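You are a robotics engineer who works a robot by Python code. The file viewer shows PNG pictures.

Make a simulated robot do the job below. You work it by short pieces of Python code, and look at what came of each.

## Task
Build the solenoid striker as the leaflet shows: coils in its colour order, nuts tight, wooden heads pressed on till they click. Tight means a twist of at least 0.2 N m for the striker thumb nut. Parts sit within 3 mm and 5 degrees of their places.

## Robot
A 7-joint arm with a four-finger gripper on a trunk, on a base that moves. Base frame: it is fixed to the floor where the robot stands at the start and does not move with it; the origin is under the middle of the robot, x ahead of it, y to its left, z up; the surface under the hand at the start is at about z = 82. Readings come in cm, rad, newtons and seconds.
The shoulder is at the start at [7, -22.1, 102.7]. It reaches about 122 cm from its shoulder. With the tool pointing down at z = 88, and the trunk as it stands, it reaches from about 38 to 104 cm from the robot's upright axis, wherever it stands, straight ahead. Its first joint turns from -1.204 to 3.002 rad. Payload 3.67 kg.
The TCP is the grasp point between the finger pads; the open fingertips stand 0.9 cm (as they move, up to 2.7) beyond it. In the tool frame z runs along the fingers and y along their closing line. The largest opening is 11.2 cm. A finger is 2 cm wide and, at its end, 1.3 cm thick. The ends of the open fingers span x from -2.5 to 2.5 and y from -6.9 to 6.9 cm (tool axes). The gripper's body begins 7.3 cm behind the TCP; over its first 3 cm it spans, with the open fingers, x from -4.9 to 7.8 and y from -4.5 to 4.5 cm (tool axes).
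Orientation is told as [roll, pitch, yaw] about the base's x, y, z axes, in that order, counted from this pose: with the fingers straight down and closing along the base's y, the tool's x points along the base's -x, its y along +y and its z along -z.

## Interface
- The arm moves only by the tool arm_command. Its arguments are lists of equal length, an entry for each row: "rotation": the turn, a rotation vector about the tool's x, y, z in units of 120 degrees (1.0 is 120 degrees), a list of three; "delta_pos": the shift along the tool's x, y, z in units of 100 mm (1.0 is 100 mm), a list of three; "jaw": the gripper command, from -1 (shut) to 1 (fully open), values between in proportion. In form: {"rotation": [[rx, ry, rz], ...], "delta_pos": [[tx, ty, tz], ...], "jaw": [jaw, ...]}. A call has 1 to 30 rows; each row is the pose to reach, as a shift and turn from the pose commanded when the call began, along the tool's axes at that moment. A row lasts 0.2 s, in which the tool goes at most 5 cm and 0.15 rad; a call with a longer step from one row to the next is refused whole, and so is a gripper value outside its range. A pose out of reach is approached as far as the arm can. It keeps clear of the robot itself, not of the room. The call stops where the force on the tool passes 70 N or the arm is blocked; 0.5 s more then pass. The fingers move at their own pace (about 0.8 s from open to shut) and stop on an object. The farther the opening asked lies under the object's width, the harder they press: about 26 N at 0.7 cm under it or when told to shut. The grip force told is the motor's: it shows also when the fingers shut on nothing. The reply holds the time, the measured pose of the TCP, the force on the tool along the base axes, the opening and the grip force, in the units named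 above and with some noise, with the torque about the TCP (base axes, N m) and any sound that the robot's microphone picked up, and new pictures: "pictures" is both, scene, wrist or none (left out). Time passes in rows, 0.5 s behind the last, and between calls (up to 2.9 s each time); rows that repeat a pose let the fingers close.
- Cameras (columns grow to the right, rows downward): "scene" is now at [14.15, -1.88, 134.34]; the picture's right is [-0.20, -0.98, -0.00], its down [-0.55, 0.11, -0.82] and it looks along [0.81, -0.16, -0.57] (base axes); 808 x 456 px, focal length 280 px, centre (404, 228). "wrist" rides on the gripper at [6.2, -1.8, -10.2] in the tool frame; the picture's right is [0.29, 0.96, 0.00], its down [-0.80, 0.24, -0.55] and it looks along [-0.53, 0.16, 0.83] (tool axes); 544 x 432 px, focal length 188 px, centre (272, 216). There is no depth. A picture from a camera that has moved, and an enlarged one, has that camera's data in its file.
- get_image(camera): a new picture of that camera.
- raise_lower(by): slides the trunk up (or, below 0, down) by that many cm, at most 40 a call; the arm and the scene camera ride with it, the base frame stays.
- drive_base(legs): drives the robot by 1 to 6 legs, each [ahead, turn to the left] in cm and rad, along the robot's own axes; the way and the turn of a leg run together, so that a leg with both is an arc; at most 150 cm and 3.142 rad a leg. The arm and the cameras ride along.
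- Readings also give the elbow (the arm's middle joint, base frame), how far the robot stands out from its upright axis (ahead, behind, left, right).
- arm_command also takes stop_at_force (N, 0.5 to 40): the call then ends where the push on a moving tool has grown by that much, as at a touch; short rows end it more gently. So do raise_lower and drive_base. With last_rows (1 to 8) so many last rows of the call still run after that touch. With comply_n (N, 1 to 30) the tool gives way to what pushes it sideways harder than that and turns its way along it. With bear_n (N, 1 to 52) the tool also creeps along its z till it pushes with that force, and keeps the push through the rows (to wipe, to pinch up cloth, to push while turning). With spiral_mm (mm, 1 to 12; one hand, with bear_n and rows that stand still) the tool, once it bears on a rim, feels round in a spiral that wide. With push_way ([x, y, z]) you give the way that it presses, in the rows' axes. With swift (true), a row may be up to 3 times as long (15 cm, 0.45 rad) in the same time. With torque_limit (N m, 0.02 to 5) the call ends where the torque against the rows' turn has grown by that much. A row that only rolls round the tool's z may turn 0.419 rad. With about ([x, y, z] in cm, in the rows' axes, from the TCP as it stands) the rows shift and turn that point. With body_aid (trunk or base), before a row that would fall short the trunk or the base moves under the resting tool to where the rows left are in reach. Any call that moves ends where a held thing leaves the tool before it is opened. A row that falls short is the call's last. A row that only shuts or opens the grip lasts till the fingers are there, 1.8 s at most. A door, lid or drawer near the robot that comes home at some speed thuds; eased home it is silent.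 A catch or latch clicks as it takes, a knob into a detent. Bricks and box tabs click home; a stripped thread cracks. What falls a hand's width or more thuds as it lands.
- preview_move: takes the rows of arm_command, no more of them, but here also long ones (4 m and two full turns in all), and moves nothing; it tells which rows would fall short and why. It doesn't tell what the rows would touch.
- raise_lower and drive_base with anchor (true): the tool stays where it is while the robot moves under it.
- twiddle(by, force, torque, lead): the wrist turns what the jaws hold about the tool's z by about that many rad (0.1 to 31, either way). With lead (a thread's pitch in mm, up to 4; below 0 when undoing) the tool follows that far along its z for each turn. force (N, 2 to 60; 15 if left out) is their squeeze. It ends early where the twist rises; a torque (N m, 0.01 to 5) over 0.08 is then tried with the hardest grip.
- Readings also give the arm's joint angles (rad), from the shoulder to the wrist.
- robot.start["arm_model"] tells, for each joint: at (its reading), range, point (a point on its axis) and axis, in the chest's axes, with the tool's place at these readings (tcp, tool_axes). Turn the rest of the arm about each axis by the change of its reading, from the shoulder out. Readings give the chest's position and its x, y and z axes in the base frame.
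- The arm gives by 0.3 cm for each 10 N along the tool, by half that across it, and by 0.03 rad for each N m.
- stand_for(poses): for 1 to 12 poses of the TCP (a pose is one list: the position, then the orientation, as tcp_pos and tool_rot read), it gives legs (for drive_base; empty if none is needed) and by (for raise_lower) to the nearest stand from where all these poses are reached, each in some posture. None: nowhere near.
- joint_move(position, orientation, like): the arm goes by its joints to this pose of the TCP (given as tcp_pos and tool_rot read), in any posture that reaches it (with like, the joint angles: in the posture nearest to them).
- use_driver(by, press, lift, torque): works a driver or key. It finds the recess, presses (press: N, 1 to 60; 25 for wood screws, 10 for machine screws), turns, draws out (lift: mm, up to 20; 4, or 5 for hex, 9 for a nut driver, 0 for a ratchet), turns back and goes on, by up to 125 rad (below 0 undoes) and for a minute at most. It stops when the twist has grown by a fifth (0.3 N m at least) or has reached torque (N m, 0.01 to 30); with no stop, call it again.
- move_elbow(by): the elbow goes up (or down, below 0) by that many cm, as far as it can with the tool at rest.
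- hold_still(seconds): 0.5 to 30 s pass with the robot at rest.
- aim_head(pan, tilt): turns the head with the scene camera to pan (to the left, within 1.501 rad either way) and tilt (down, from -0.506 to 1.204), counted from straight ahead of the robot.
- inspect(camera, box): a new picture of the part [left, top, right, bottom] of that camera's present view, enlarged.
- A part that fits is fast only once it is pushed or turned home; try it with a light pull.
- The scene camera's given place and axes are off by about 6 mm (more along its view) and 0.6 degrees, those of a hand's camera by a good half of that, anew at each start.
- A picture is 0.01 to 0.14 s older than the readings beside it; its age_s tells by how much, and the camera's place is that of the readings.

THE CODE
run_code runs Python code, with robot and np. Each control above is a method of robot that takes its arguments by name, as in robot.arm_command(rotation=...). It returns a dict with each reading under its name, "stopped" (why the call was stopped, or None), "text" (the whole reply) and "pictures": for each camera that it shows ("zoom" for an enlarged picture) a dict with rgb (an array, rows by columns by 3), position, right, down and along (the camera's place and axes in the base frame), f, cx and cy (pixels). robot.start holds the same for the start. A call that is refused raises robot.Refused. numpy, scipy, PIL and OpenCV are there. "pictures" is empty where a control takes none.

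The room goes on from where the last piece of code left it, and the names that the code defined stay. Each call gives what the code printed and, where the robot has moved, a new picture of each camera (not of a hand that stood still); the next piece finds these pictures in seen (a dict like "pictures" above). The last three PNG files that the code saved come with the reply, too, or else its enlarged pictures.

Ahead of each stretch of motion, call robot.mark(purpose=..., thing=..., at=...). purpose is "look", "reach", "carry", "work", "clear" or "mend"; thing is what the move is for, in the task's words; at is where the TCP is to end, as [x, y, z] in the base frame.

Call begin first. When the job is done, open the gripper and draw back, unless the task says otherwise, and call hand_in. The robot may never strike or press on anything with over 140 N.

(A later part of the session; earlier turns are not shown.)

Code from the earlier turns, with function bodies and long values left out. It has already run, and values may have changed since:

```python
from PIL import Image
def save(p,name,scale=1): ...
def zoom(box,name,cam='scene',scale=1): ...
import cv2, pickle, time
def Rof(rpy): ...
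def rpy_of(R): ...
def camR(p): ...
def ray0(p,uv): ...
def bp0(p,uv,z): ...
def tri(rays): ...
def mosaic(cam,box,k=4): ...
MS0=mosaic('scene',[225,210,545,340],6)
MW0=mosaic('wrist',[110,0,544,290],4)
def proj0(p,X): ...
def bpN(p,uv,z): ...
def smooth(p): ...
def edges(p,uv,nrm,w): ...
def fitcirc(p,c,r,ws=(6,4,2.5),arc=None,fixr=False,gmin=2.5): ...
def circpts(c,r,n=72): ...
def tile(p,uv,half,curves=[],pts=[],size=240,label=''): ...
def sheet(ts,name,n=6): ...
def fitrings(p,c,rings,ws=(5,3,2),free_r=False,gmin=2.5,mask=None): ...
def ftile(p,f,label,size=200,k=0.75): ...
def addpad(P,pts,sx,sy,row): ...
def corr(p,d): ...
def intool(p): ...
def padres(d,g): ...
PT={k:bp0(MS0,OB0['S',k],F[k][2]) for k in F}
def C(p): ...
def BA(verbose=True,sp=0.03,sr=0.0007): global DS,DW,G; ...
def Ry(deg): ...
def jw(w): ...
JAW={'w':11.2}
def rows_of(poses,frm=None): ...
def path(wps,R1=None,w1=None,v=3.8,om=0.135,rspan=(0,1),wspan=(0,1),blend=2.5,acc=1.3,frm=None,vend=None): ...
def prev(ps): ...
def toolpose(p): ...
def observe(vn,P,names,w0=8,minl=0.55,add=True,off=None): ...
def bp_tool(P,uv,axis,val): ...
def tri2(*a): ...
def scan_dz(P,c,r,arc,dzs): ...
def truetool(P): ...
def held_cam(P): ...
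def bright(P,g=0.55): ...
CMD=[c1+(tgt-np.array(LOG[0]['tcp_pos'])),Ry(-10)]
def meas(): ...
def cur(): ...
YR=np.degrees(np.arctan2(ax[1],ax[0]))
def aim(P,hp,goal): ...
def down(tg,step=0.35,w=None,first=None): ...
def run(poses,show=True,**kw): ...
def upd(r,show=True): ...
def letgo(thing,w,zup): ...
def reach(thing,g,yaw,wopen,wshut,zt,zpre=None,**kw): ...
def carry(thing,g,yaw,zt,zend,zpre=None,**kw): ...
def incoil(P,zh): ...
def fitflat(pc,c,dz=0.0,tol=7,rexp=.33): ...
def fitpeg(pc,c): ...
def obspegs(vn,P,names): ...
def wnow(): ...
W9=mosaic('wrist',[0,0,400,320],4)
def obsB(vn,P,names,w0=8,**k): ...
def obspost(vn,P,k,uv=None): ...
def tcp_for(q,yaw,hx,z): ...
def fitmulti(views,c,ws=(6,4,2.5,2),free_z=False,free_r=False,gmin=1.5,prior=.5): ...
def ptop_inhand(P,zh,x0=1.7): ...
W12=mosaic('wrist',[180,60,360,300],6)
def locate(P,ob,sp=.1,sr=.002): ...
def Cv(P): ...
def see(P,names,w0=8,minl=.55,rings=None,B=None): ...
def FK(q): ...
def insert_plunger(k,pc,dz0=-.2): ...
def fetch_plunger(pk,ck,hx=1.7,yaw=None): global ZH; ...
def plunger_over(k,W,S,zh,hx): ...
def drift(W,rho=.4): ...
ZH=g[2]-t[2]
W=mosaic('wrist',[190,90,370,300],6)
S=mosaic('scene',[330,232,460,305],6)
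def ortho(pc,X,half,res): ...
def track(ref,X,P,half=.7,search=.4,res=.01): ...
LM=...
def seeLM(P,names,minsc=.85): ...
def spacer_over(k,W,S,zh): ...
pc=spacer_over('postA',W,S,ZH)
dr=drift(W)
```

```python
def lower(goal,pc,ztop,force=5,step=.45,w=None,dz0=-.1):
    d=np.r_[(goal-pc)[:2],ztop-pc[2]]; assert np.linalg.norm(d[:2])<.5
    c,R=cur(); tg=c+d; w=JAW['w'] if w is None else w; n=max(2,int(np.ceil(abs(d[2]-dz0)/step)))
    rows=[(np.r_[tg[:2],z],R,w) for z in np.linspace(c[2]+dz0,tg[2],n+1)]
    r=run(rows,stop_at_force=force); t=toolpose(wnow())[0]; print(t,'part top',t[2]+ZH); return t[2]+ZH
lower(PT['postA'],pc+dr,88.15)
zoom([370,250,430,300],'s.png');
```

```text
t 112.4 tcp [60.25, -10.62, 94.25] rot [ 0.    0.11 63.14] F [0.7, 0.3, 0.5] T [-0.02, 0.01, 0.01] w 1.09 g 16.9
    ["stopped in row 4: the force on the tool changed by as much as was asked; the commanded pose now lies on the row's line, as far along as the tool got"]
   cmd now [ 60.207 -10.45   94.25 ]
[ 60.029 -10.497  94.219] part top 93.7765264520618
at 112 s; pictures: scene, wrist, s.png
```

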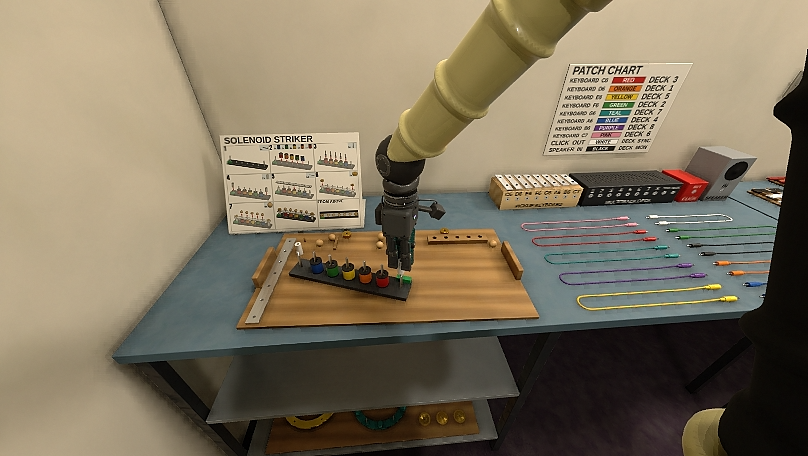

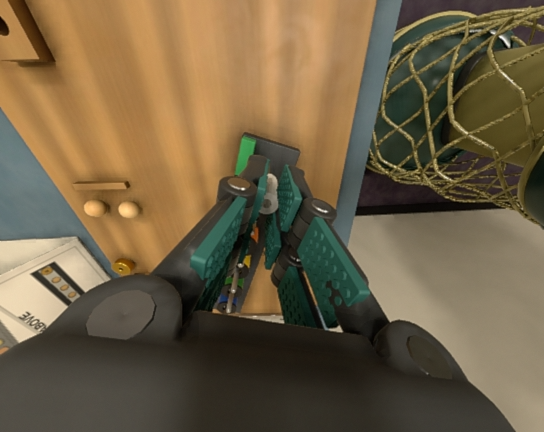

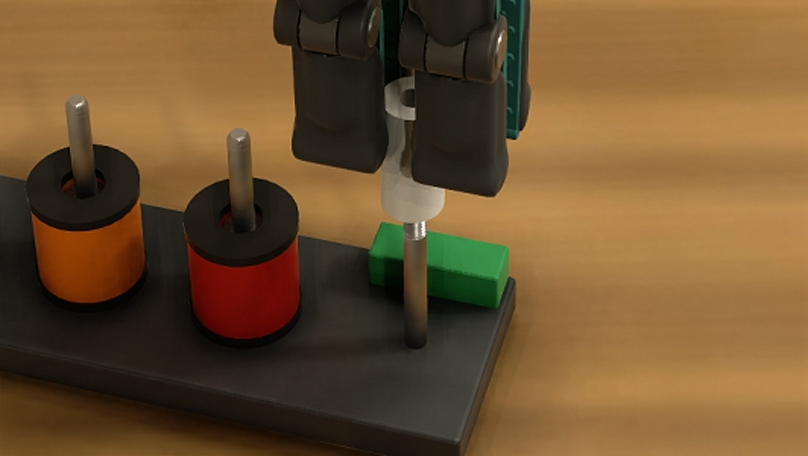

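```python
W=mosaic('wrist',[225,140,316,212],6); S=mosaic('scene',[330,232,460,305],6)
pc=spacer_over('postA',W,S,ZH); dr=drift(W); save(W,'w.png',1.5)
```

```text
post seen off by [0.006 0.032 0.   ] [1.] [ 0.094 -0.025 -0.   ] [0.4]
bottom [0.028 0.002 0.442] [0.91]
both [-0.045  0.024  0.442] [0.88 0.65] [ 59.933 -10.421  93.777] goal [ 60.184 -10.517  90.292]
err [-0.273 -0.022 -0.031] expected drift [ 0.158 -0.041  0.   ]
at 112 s; pictures: fit.png, w.png
```

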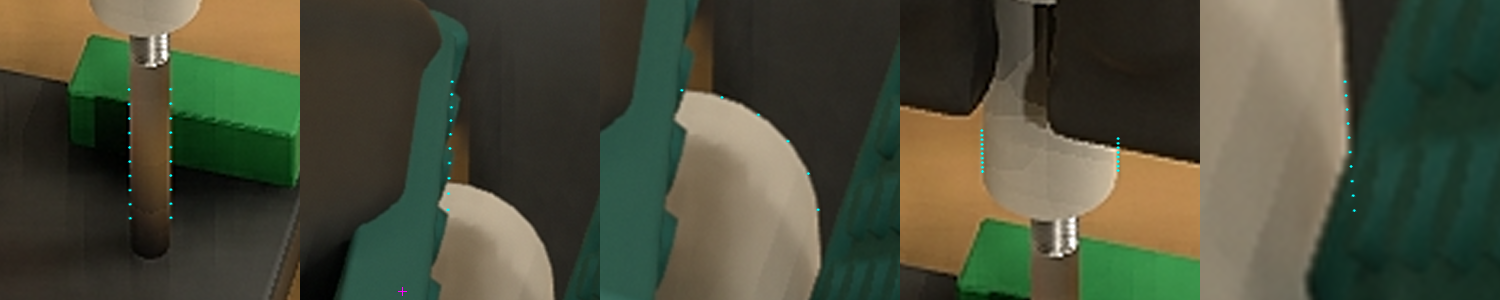

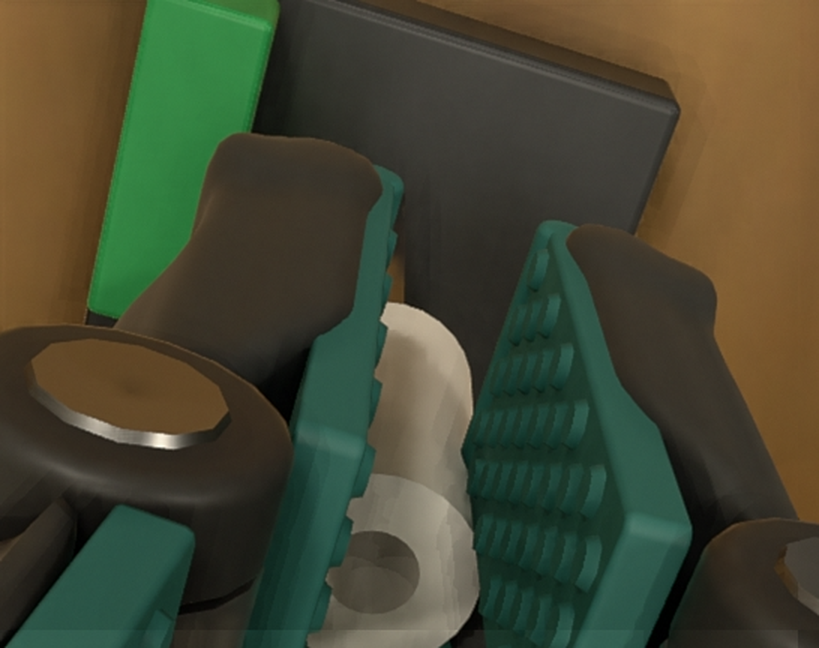

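```python
robot.mark(purpose='mend',thing='spacer',at=[60.2,-10.5,88.9])
lower(PT['postA'],np.array([60.08,-10.44,93.78]),88.15,dz0=0.05)
zoom([370,250,430,300],'s.png');
```

```text
t 114.5 tcp [60.35, -10.71, 92.01] rot [ 0.23  0.06 63.2 ] F [-1.0, 1.1, -0.3] T [0.07, 0.04, -0.01] w 1.09 g 16.5
    ["stopped in row 8: the force on the tool changed by as much as was asked; the commanded pose now lies on the row's line, as far along as the tool got"]
   cmd now [ 60.311 -10.527  92.01 ]
[ 60.076 -10.69   92.224] part top 91.78222946020153
at 115 s; pictures: scene, wrist, s.png
```

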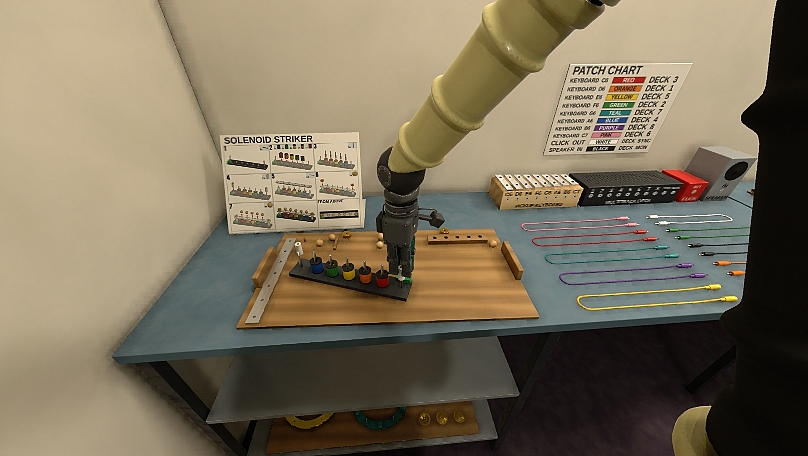

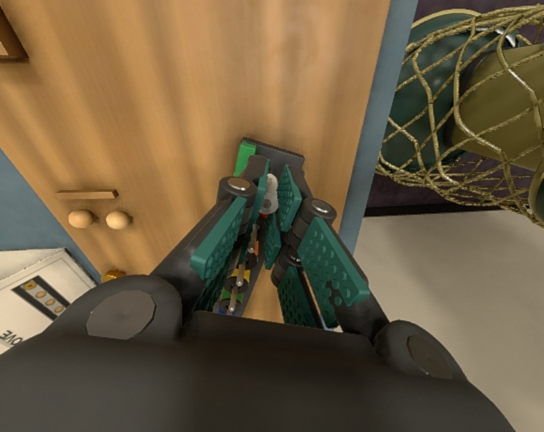

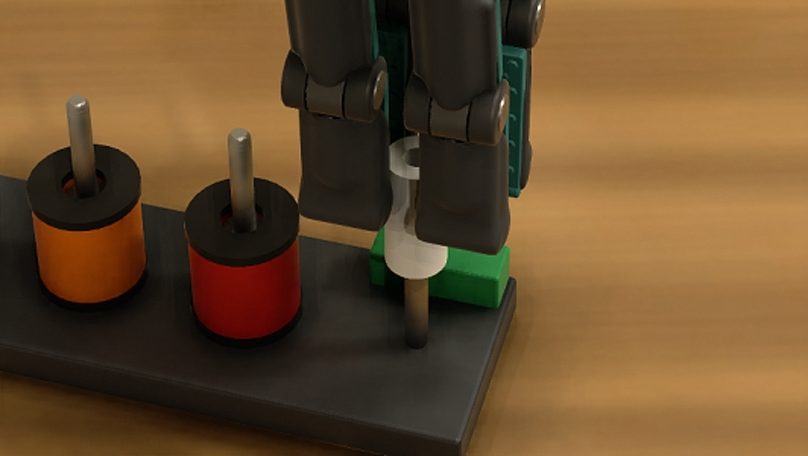

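```python
robot.mark(purpose='carry',thing='spacer',at=[60.2,-10.5,88.9])
lower(PT['postA'],np.r_[PT['postA'][:2]+[.06,-.06],91.65],88.15,force=8,dz0=-.3)
```

```text
t 117.1 tcp [60.41, -10.51, 89.11] rot [-0.11 -0.06 63.14] F [-1.1, -0.3, 1.0] T [0.01, 0.01, 0.0] w 1.09 g 16.9
    ["stopped in row 9: the force on the tool changed by as much as was asked; the commanded pose now lies on the row's line, as far along as the tool got"]
   cmd now [ 60.251 -10.467  89.11 ]
[ 60.13  -10.554  89.097] part top 88.65450838725745
at 117 s; pictures: scene, wrist
```

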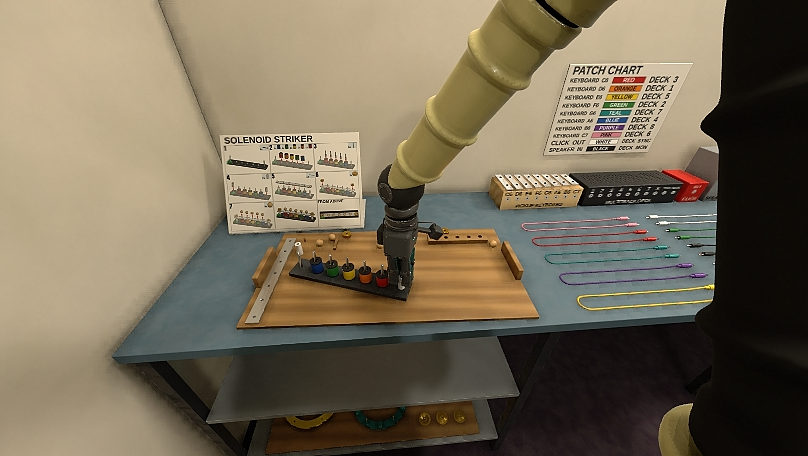

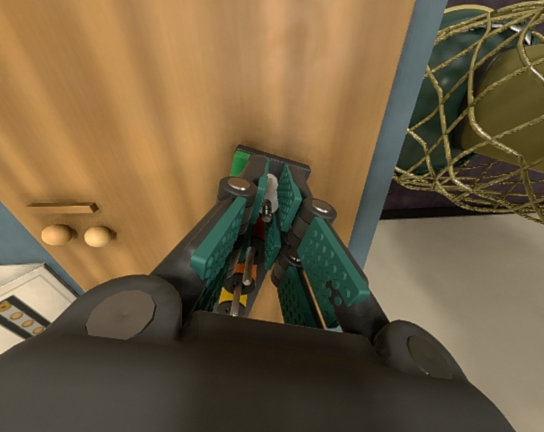

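```python
letgo('spacer',3.0,95.5)
g=PT['sp1']; r=reach('spacer',[g[0],g[1]+.08,87.6],YR,3.2,0.3,95.5,zpre=95)
assert .9<r['width']<1.4
t,R=toolpose(wnow()); ZH=g[2]-t[2]; print(t,ZH)
p=PT['postB']; r=carry('spacer',[p[0],p[1]+.05,94.2-ZH],YR,96.2,88.9,zpre=96.4)
W=mosaic('wrist',[225,60,355,212],6); S=mosaic('scene',[275,228,409,303],6); save(W,'w.png'); save(S,'s.png',1.5); print(toolpose(W)[0]-CMD[0])
pc=spacer_over('postB',W,S,ZH); dr=drift(W)
```

```text
t 121.4 tcp [79.6, 14.97, 87.4] rot [ 0.23  0.   63.03] F [-1.2, 0.1, 0.9] T [0.0, -0.02, 0.02] w 1.06 g 17.7
[79.618 14.921 87.479] -0.3608606252684581
t 123.5 tcp [72.22, 13.42, 94.43] rot [ 0.23  0.   63.03] F [-0.4, 0.5, -0.5] T [0.0, 0.0, 0.03] w 1.06 g 17.1
[-0.017 -0.148 -0.182]
post seen off by [-0.006  0.021  0.   ] [1.] [ 0.038 -0.009 -0.   ] [0.85]
bottom [-0.008  0.014  0.361] [0.91]
both [0.02  0.001 0.361] [1.   0.75] [72.203 13.365 94.018] goal [72.269 13.471 90.292]
err [-0.055 -0.139 -0.182] expected drift [0.027 0.03  0.   ]
at 123 s; pictures: scene, wrist, w.png, s.png, fit.png
```

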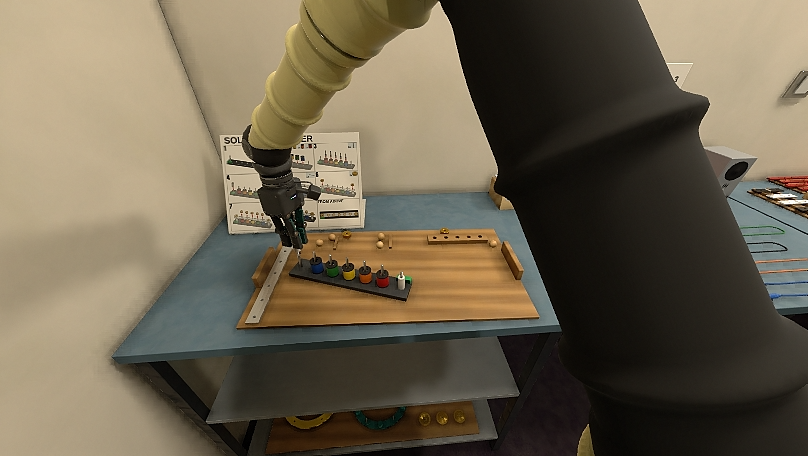

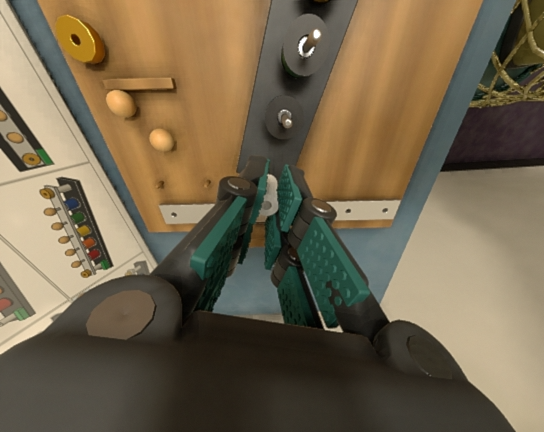

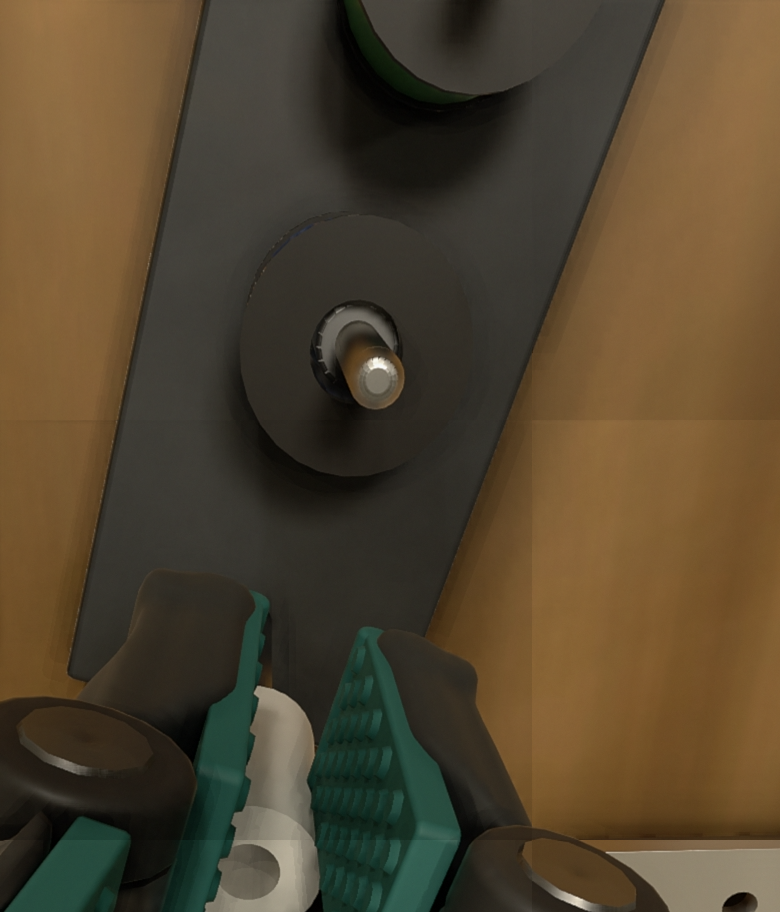

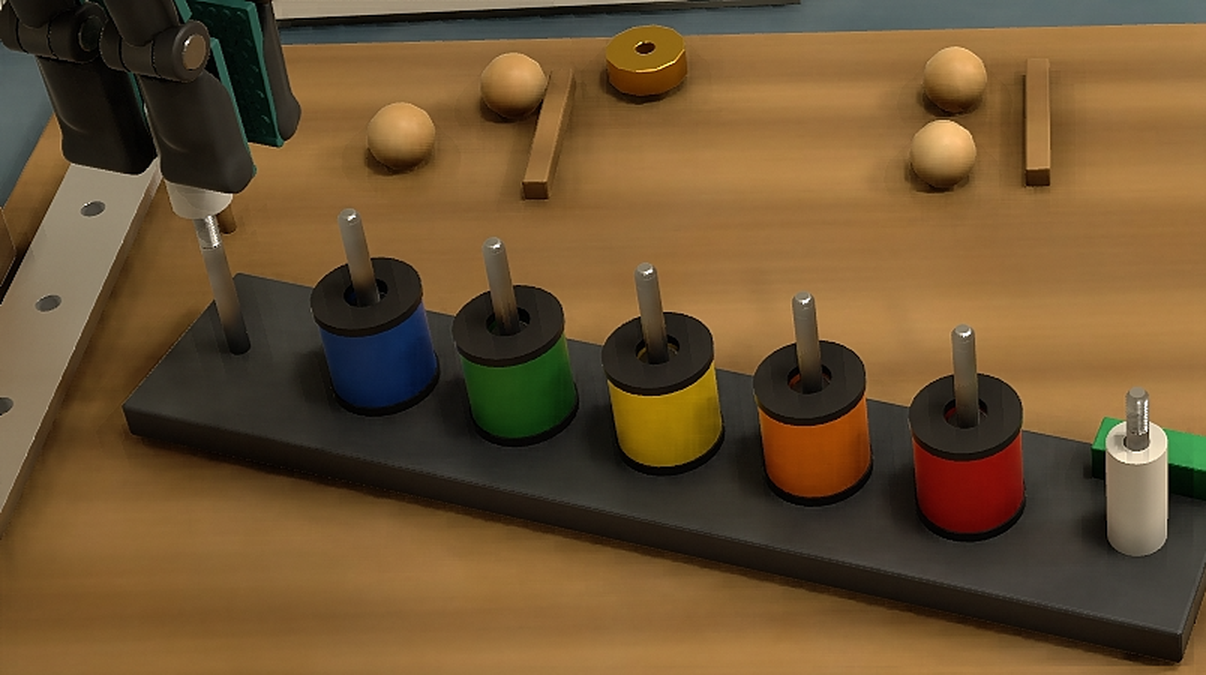

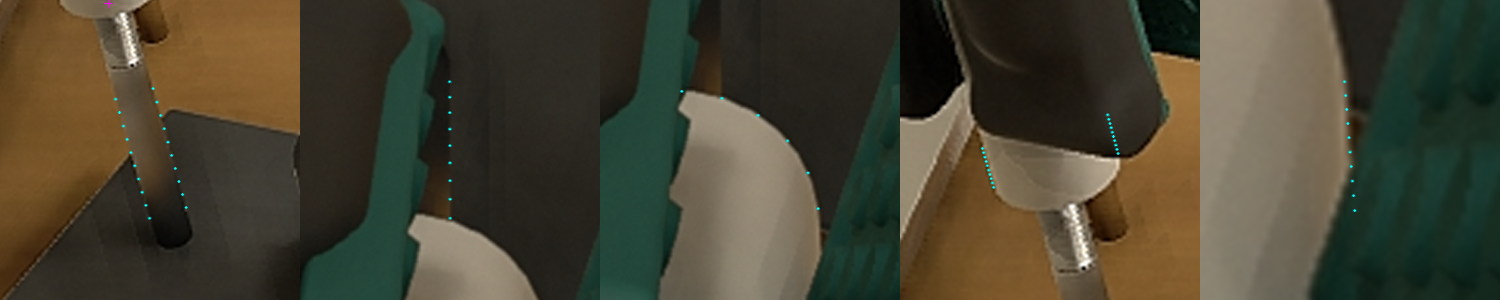

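```python
lower(PT['postB'],pc+dr*.5,88.2,force=8,dz0=-.03)
```

```text
t 125.4 tcp [72.32, 13.62, 92.65] rot [-0.11  0.   63.14] F [0.2, 0.6, -0.2] T [0.0, -0.02, 0.01] w 1.06 g 17.5
    ["stopped in row 7: the force on the tool changed by as much as was asked; the commanded pose now lies on the row's line, as far along as the tool got"]
   cmd now [72.322 13.611 92.65 ]
[72.264 13.468 92.781] part top 92.42024209128527
at 125 s; pictures: scene, wrist
```

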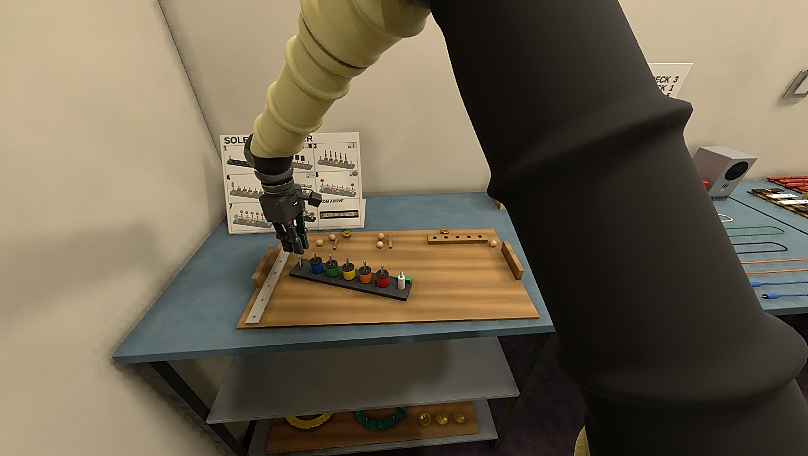

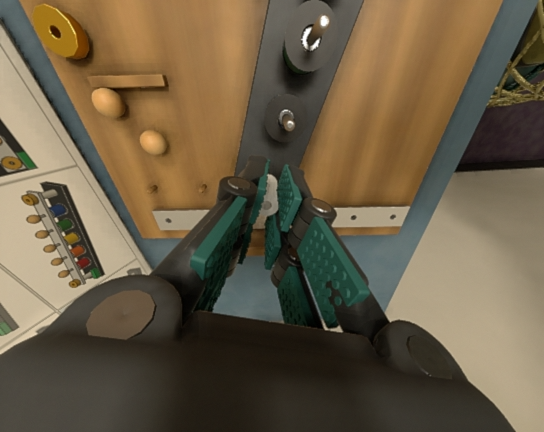

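```python
lower(PT['postB'],np.r_[PT['postB'][:2]+[-.01,-.05],92.3],88.2,force=8,dz0=-.1)
```

```text
t 127.8 tcp [72.35, 13.65, 88.82] rot [-0.11  0.   63.14] F [0.7, 0.3, 3.7] T [0.0, -0.01, 0.01] w 1.06 g 17.1
[72.384 13.515 88.874] part top 88.51353914701014
at 128 s; pictures: scene, wrist
```

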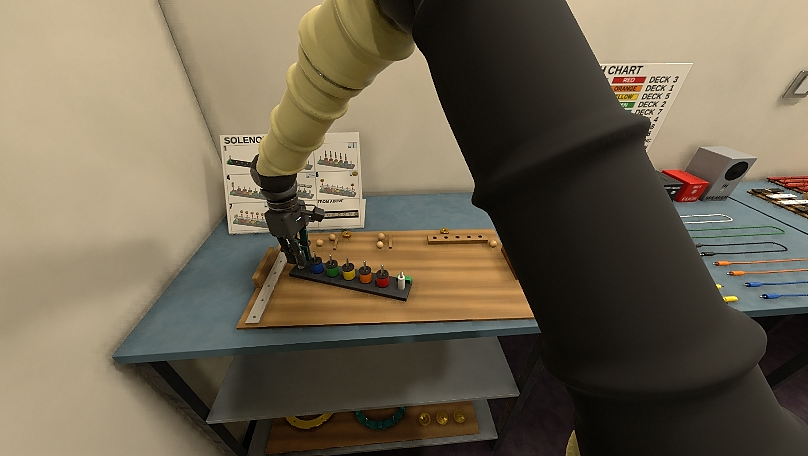

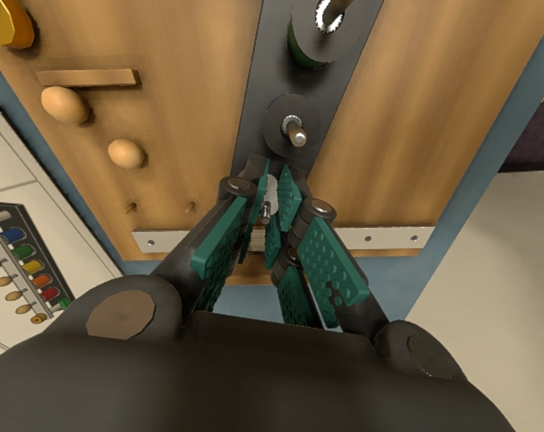

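```python
BA(False,sp=0.08,sr=0.002)
H=np.array([PT[f'h{i}'] for i in range(1,8)]); hc_=H.mean(0); ua=(H[6]-H[0])/np.linalg.norm(H[6]-H[0]); ub=np.array([-ua[1],ua[0],0]); YB=np.degrees(np.arctan2(ua[1],ua[0]))
print(hc_,YB,(H-hc_)@ua,(H-hc_)@ub)
def loc(X): return np.array([(X-hc_)@ua,(X-hc_)@ub,X[2]]).round(2)
Sc=Cv(MS0)
for uv in [(120,675),(200,673),(369,167),(428,166)]: print('bar corner',loc(bp0(Sc,uv,H[0,2])))
print('bar bottom',loc(bp0(Sc,(201,684),83.73)))
for uv,z in [((217,464),83.73),((310,276),83.73),((187,409),87.14),((293,221),87.14),((163,406),87.14)]: print('handle',loc(bp0(Sc,uv,z)))
Wc=Cv(MW0)
for uv,z in [((1504,877),83.73),((1565,912),87.14),((1579,922),87.14)]: print('handle w',loc(bp0(Wc,uv,z)))
print('post',loc(PT['postB']),'base corners',loc(np.array([70.61,16.52,85.1])),loc(np.array([75.7,13.86,85.1])))
r=robot.preview_move(**rows_of([(np.r_[cur()[0][:2],95],Ry(YR),3),(np.r_[hc_[:2],95],Ry(YB),3),(np.r_[hc_[:2],85.6],Ry(YB),3)])); print(r['text'])
```

```text
[72.008 20.224 84.32 ] -8.874226009586453 [-13.445  -8.766  -4.391  -0.      4.39    8.767  13.446] [ 0.002 -0.001 -0.001 -0.001 -0.005  0.004  0.002]
bar corner [-14.88   1.35  84.32]
bar corner [-14.91  -1.45  84.32]
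bar corner [14.98  1.5  84.32]
bar corner [14.95 -1.42 84.32]
bar bottom [-14.94  -1.32  83.73]
handle [-4.3   2.03 83.73]
handle [ 7.39  2.09 83.73]
handle [-4.57  2.12 87.14]
handle [ 7.21  1.92 87.14]
handle [-4.37  3.13 87.14]
handle w [-4.55  2.64 83.73]
handle w [-4.6   1.91 87.14]
handle w [-4.53  3.12 87.14]
post [ 1.3  -6.63 90.29] base corners [-0.81 -3.87 85.1 ] [ 4.63 -5.72 85.1 ]
every row is in reach
at 128 s; pictures: scene, wrist
```

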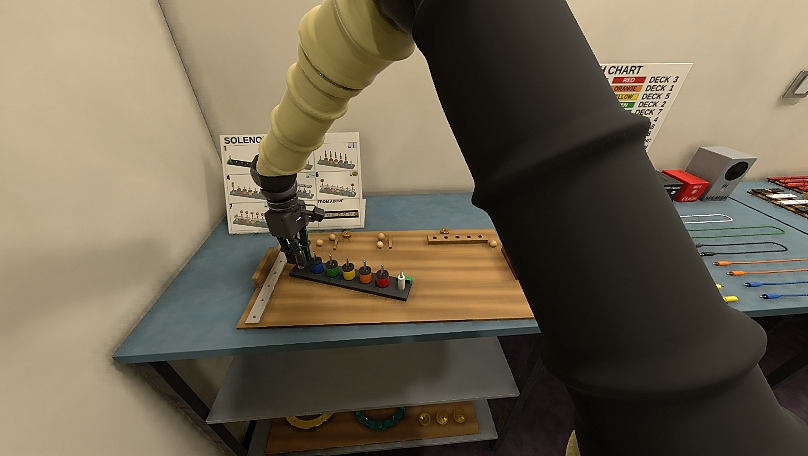

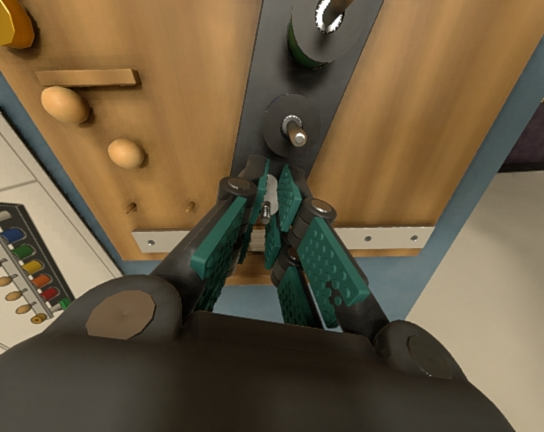

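```python
GA=-7.7; gb=hc_+GA*ua; print(gb)
letgo('spacer',3.0,94.5); c,R=cur()
robot.mark(purpose='reach',thing='guide bar',at=[gb[0],gb[1],85.65])
r=run(path([[c[0],c[1],95],[gb[0],gb[1],94.5],[gb[0],gb[1],87.4]],Ry(YB),4.0,rspan=(.2,.72),wspan=(.25,.7)))
W13=mosaic('wrist',[0,0,410,320],4); S13=mosaic('scene',[235,228,420,330],6); save(W13,'w.png'); save(S13,'s.png',1.4); print(toolpose(W13)[0]-CMD[0])
```

```text
[64.4   21.412 84.32 ]
t 132.6 tcp [64.39, 21.22, 87.51] rot [ 0.    0.   -8.71] F [0.2, -0.4, -0.5] T [-0.03, -0.02, 0.0] w 3.89 g 0.1
[ 0.028 -0.128  0.186]
at 133 s; pictures: scene, wrist, w.png, s.png
```

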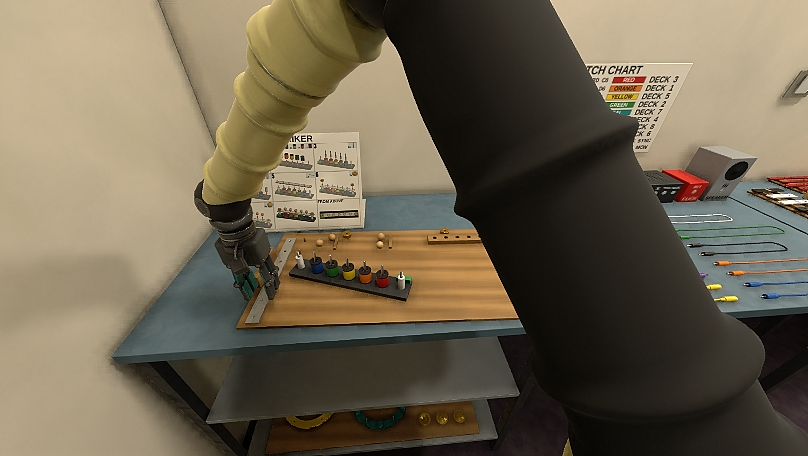

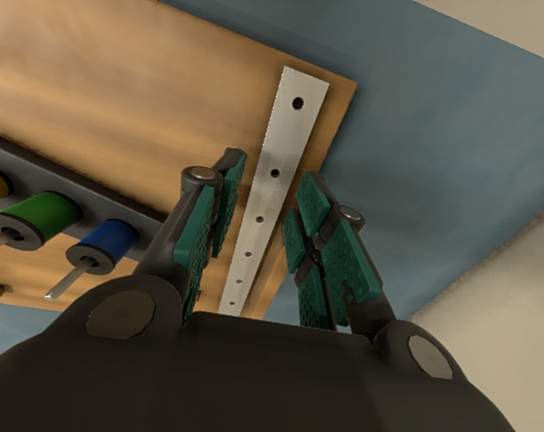

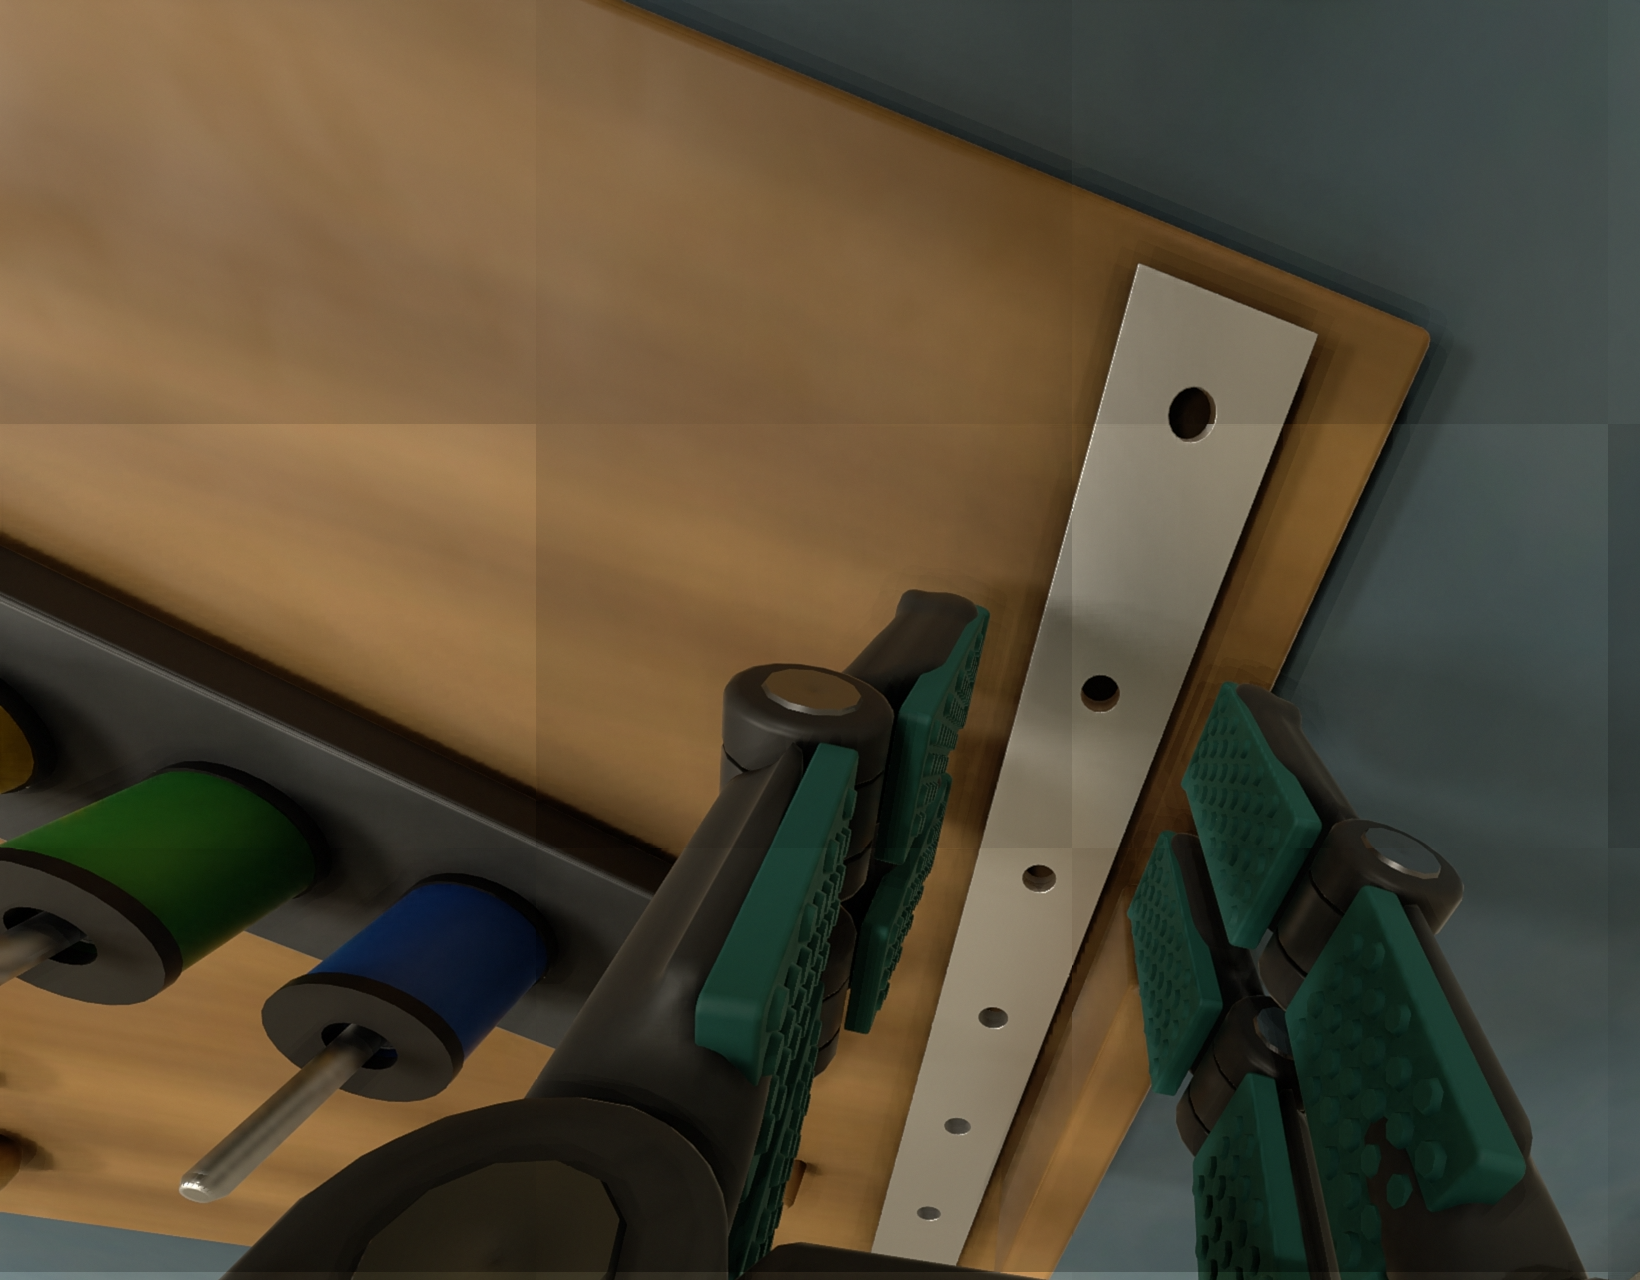

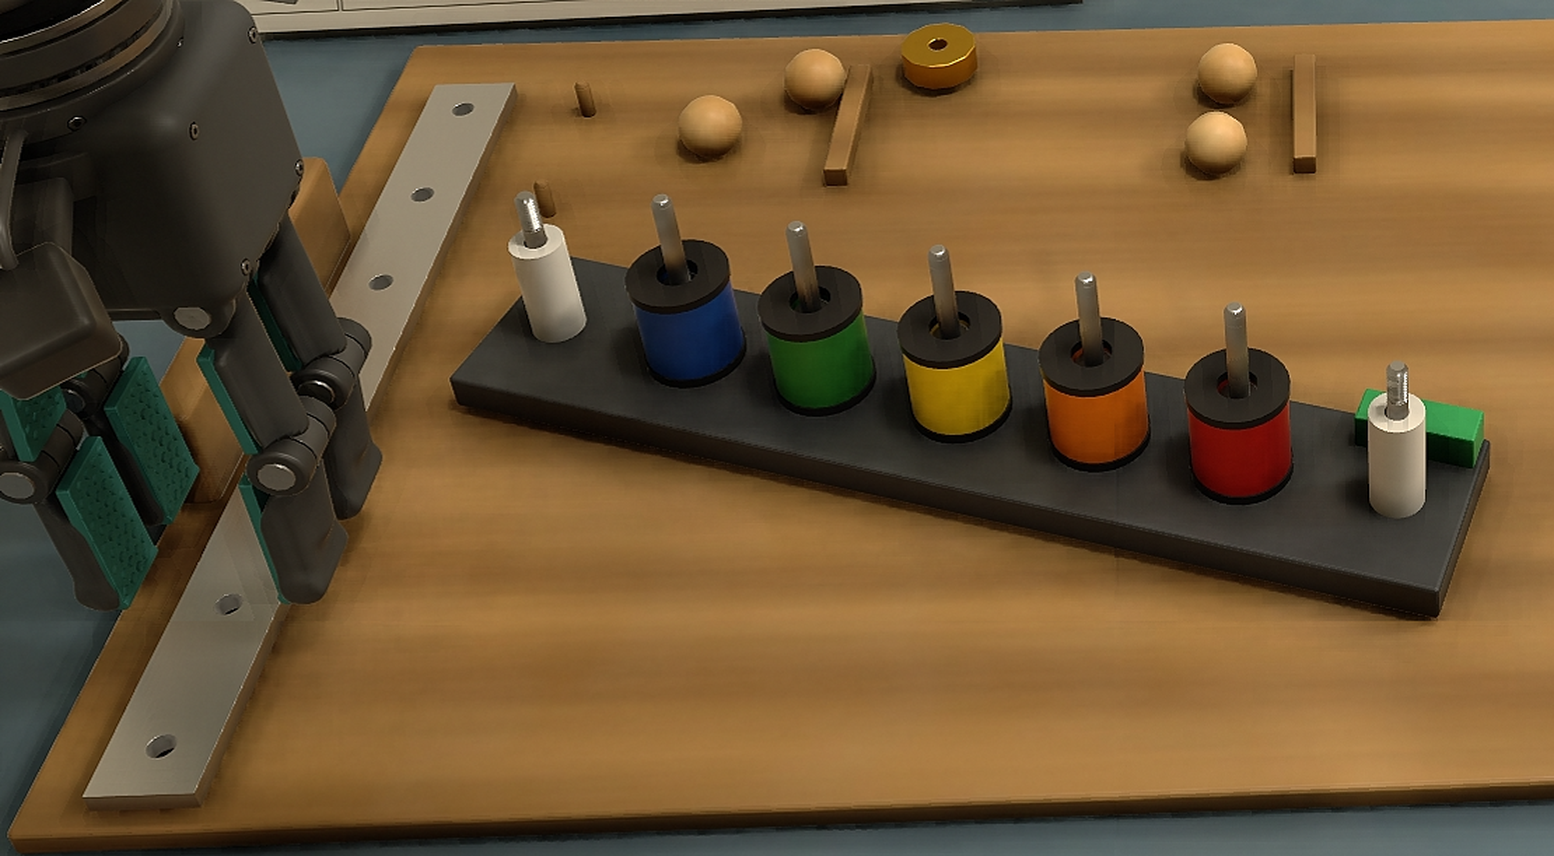

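```python
observe('W13',W13,[f'h{i}' for i in range(1,7)],w0=8)
observe('S13',S13,['h1','h2','h5','h6','h7','nut1'],w0=4)
BA(False,sp=0.08,sr=0.002); print(W13['dv'])
t,R=truetool(W13); print(t,np.degrees(rpy_of(R)))
H=np.array([PT[f'h{i}'] for i in range(1,8)]); print((H-t)@R); hc_=H.mean(0); ua=(H[6]-H[0])/np.linalg.norm(H[6]-H[0]); ub=np.array([-ua[1],ua[0],0]); print(np.degrees(np.arctan2(ua[1],ua[0])),(H-hc_)@ua)
Wc=Cv(W13)
for uv in [(1138.5,264),(1317,334),(872,1250),(957,1265)]: print(loc(bp0(Wc,uv,H[0,2])))
locate(S13,see(S13,['h1','h2','h5','h6','h7','nut1'],w0=4,minl=.8))
ts=[]; Sc=Cv(S13)
for k,uv in [('postB',(525,196)),('t5',(660,198)),('t4',(796,225)),('t3',(938,249)),('t2',(1085,276)),('t1',(1234,307)),('postA',(1397,367))]:
    uv=np.array(uv)/1.4; ts.append(tile(S13,uv,12,[],[uv],size=240,label=k))
ts.append(tile(W13,(197,1192),24,[],[(197,1192)],size=240))
sheet(ts,'fit.png',4)
```

```text
h1 d [0.003 0.144] inl 0.98 
h2 d [-0.032  0.155] inl 1.00 
h3 d [-0.063  0.159] inl 1.00 
h4 d [-0.1    0.167] inl 1.00 
h5 d [-0.132  0.179] inl 1.00 
h6 d [-0.14   0.175] inl 1.00 
h1 d [-0.019  0.011] inl 1.00 
h2 d [-0.015  0.003] inl 0.94 
h5 d [-0.004  0.019] inl 1.00 
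h6 d [0.004 0.013] inl 1.00 
h7 d [0.012 0.015] inl 1.00 
nut1 d [0.009 0.005] inl 0.98 
[-0.066  0.017 -0.079  0.    -0.001  0.   ]
[64.408 21.206 87.661] [ 0.089 -0.118 -8.588]
[[  5.811   0.311   3.4  ]
 [  1.121   0.284   3.41 ]
 [ -3.264   0.261   3.419]
 [ -7.663   0.239   3.428]
 [-12.062   0.218   3.437]
 [-16.459   0.202   3.446]
 [-21.142   0.179   3.456]]
-8.869250560825284 [-13.476  -8.787  -4.401  -0.003   4.397   8.794  13.477]
[-14.95  -1.39  84.25]
[-14.96   1.37  84.25]
[11.39 -1.39 84.25]
[11.49  1.44 84.25]
   h1 [-0.011  0.007] 1.00   h2 [-0.008  0.001] 0.94   h5 [-0.    0.01] 1.00   h6 [-0.001  0.008] 1.00   h7 [0.011 0.008] 1.00   nut1 [0.003 0.005] 0.98
located scene [-0.005 -0.01   0.018] [-0.009  0.004  0.002] res [0.1 0.1 0.1 0.  0.1 0. ]
at 133 s; pictures: fit.png
```

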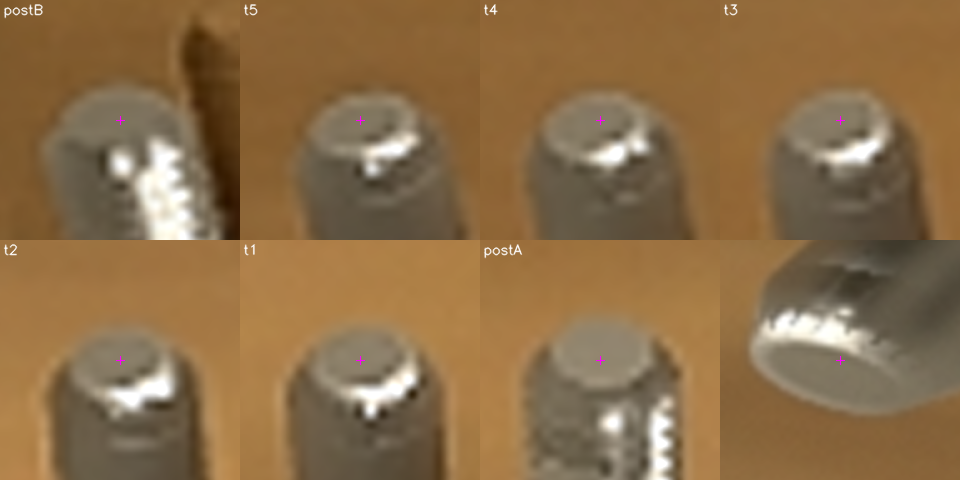

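```python
TP={'postB':((525,196),(.2,-.1)),'t5':((660,198),(.3,0)),'t4':((796,225),(-.2,-.1)),'t3':((938,249),(-.2,-.1)),'t2':((1085,276),(0,0)),'t1':((1234,307),(.2,-.1)),'postA':((1397,367),(.1,-.6))}
TP={k:np.array(a)/1.4+b for k,(a,b) in TP.items()}
X5,e=tri2((S13,TP['t5']),(W13,(195,1195))); print(X5,e)
ra=(PT['postB']-PT['postA'])/np.linalg.norm(PT['postB']-PT['postA']); rb=np.array([-ra[1],ra[0],0]); rc=(PT['postB']+PT['postA'])/2
print('posts',PT['postA'],PT['postB'],np.linalg.norm(PT['postB']-PT['postA']),np.degrees(np.arctan2(ra[1],ra[0])))
for k,uv in TP.items():
    X=bp0(Cv(S13),uv,X5[2] if k[0]=='t' else PT[k][2]); print(k,round((X-rc)@ra,3),round((X-rc)@rb,3))
    if k[0]=='t': PT[k]=X
t,R=truetool(W13); goal=hc_+GA*ua; d=goal-t; d[2]=0; c,Rc=cur(); yaw=YB-0.2; tg=c+d+[0,.02,0]
rows=[(np.r_[tg[:2],z],Ry(yaw),3.8) for z in [87.1,86.7,86.3,86.0,85.8,85.6,85.45,85.3,85.15]]
r=run(rows,stop_at_force=3); print(toolpose(wnow())[0])
zoom([235,280,295,325],'s.png');
```

```text
[70.074  9.318 91.245] [0.023 0.023]
posts [ 60.178 -10.503  90.24 ] [72.288 13.53  90.24 ] 26.91165927637304 63.256244807366905
postB 13.436 0.011
t5 8.723 0.052
t4 4.384 0.083
t3 0.036 -0.049
t2 -4.395 -0.096
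t1 -8.806 -0.015
postA -13.444 0.013
t 134.7 tcp [64.52, 21.72, 85.63] rot [ 0.06  0.06 -9.17] F [-0.1, 0.6, 0.1] T [0.02, 0.02, -0.03] w 3.84 g 0.1
    ["stopped in row 8: the force on the tool changed by as much as was asked; the commanded pose now lies on the row's line, as far along as the tool got"]
   cmd now [64.415 21.718 85.63 ]
[64.459 21.65  85.728]
at 135 s; pictures: scene, wrist, s.png
```

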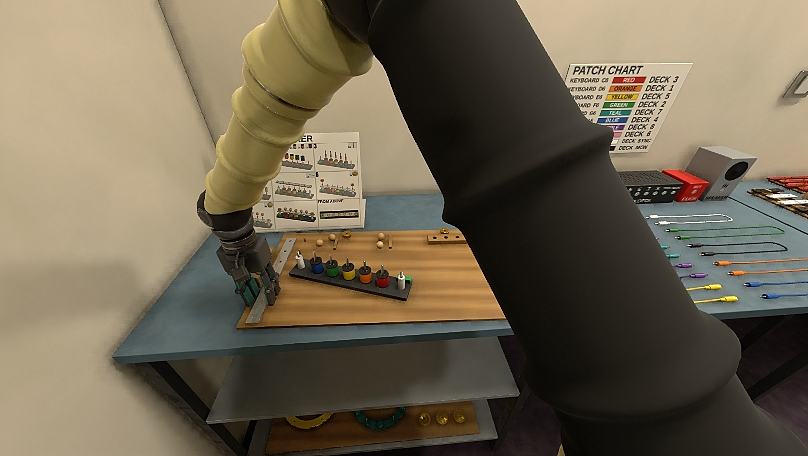

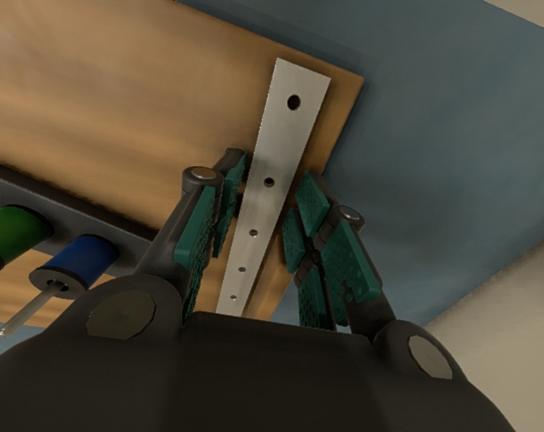

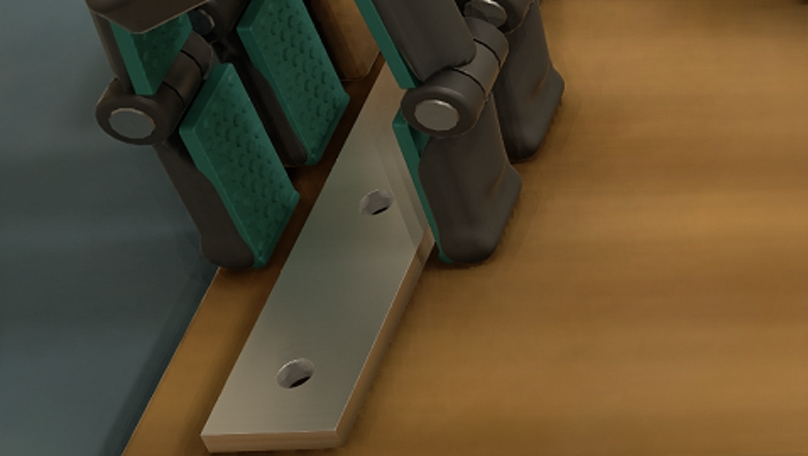

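```python
c,R=cur(); r=run([(c+[0,0,.04],R,0.0)])
assert 2.4<r['width']<3.1
gp=rc+GA*ra
robot.mark(purpose='carry',thing='guide bar',at=[gp[0],gp[1],90.5])
c,R=cur(); r=run(path([c+[0,0,1.5]-.15*ub,c+[0,0,5.5]-.6*ub],None,acc=.6,v=2))
W14=mosaic('wrist',[190,40,370,320],4); S14=mosaic('scene',[225,200,330,330],6); save(W14,'w.png'); save(S14,'s.png',1.3)
```

```text
t 135.5 tcp [64.37, 21.7, 85.74] rot [ 0.06  0.06 -9.17] F [-0.2, 0.0, 0.3] T [-0.02, 0.0, -0.01] w 2.8 g 25.8
code12:36: RuntimeWarning: divide by zero encountered in divide
  t=np.r_[0,np.cumsum(ds/((vm[1:]+vm[:-1])/2))]; n=max(1,int(np.ceil(t[-1]))); uu=np.interp(np.arange(1,n+1)/n*t[-1],t,u)
Traceback (most recent call last):
  File "code72", line 6, in <module>
    c,R=cur(); r=run(path([c+[0,0,1.5]-.15*ub,c+[0,0,5.5]-.6*ub],None,acc=.6,v=2))
                     ~~~~^^^^^^^^^^^^^^^^^^^^^^^^^^^^^^^^^^^^^^^^^^^^^^^^^^^^^^^^
  File "code12", line 36, in path
    t=np.r_[0,np.cumsum(ds/((vm[1:]+vm[:-1])/2))]; n=max(1,int(np.ceil(t[-1]))); uu=np.interp(np.arange(1,n+1)/n*t[-1],t,u)
                                                           ~~~^^^^^^^^^^^^^^^^
OverflowError: cannot convert float infinity to integer
at 136 s; pictures: scene, wrist
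```

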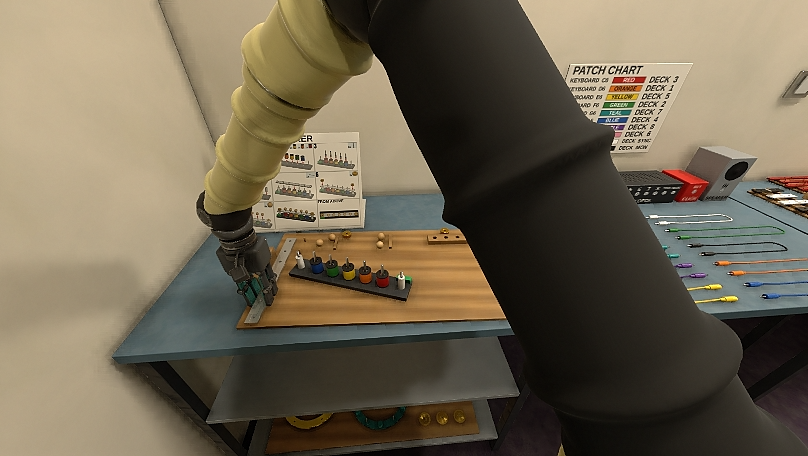

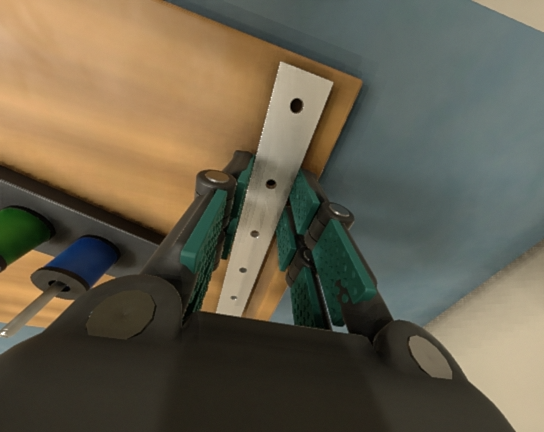

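```python
W14a=mosaic('wrist',[190,40,370,320],4)
c,R=cur(); r=run(path([c+[0,0,1.5]-.15*ub,c+[0,0,5.5]-.6*ub],None,acc=.6,v=2.0))
W14=mosaic('wrist',[190,40,370,320],4); S14=mosaic('scene',[225,200,330,330],6); save(S14,'s.png',1.3)
Image.fromarray(np.hstack([W14a['rgb'],W14['rgb']])).save('w.png')
```

```text
t 137.2 tcp [64.35, 20.78, 91.15] rot [ 0.    0.29 -9.17] F [0.7, 0.2, -0.7] T [0.03, 0.1, 0.0] w 2.8 g 25.8
at 137 s; pictures: scene, wrist, s.png, w.png
```

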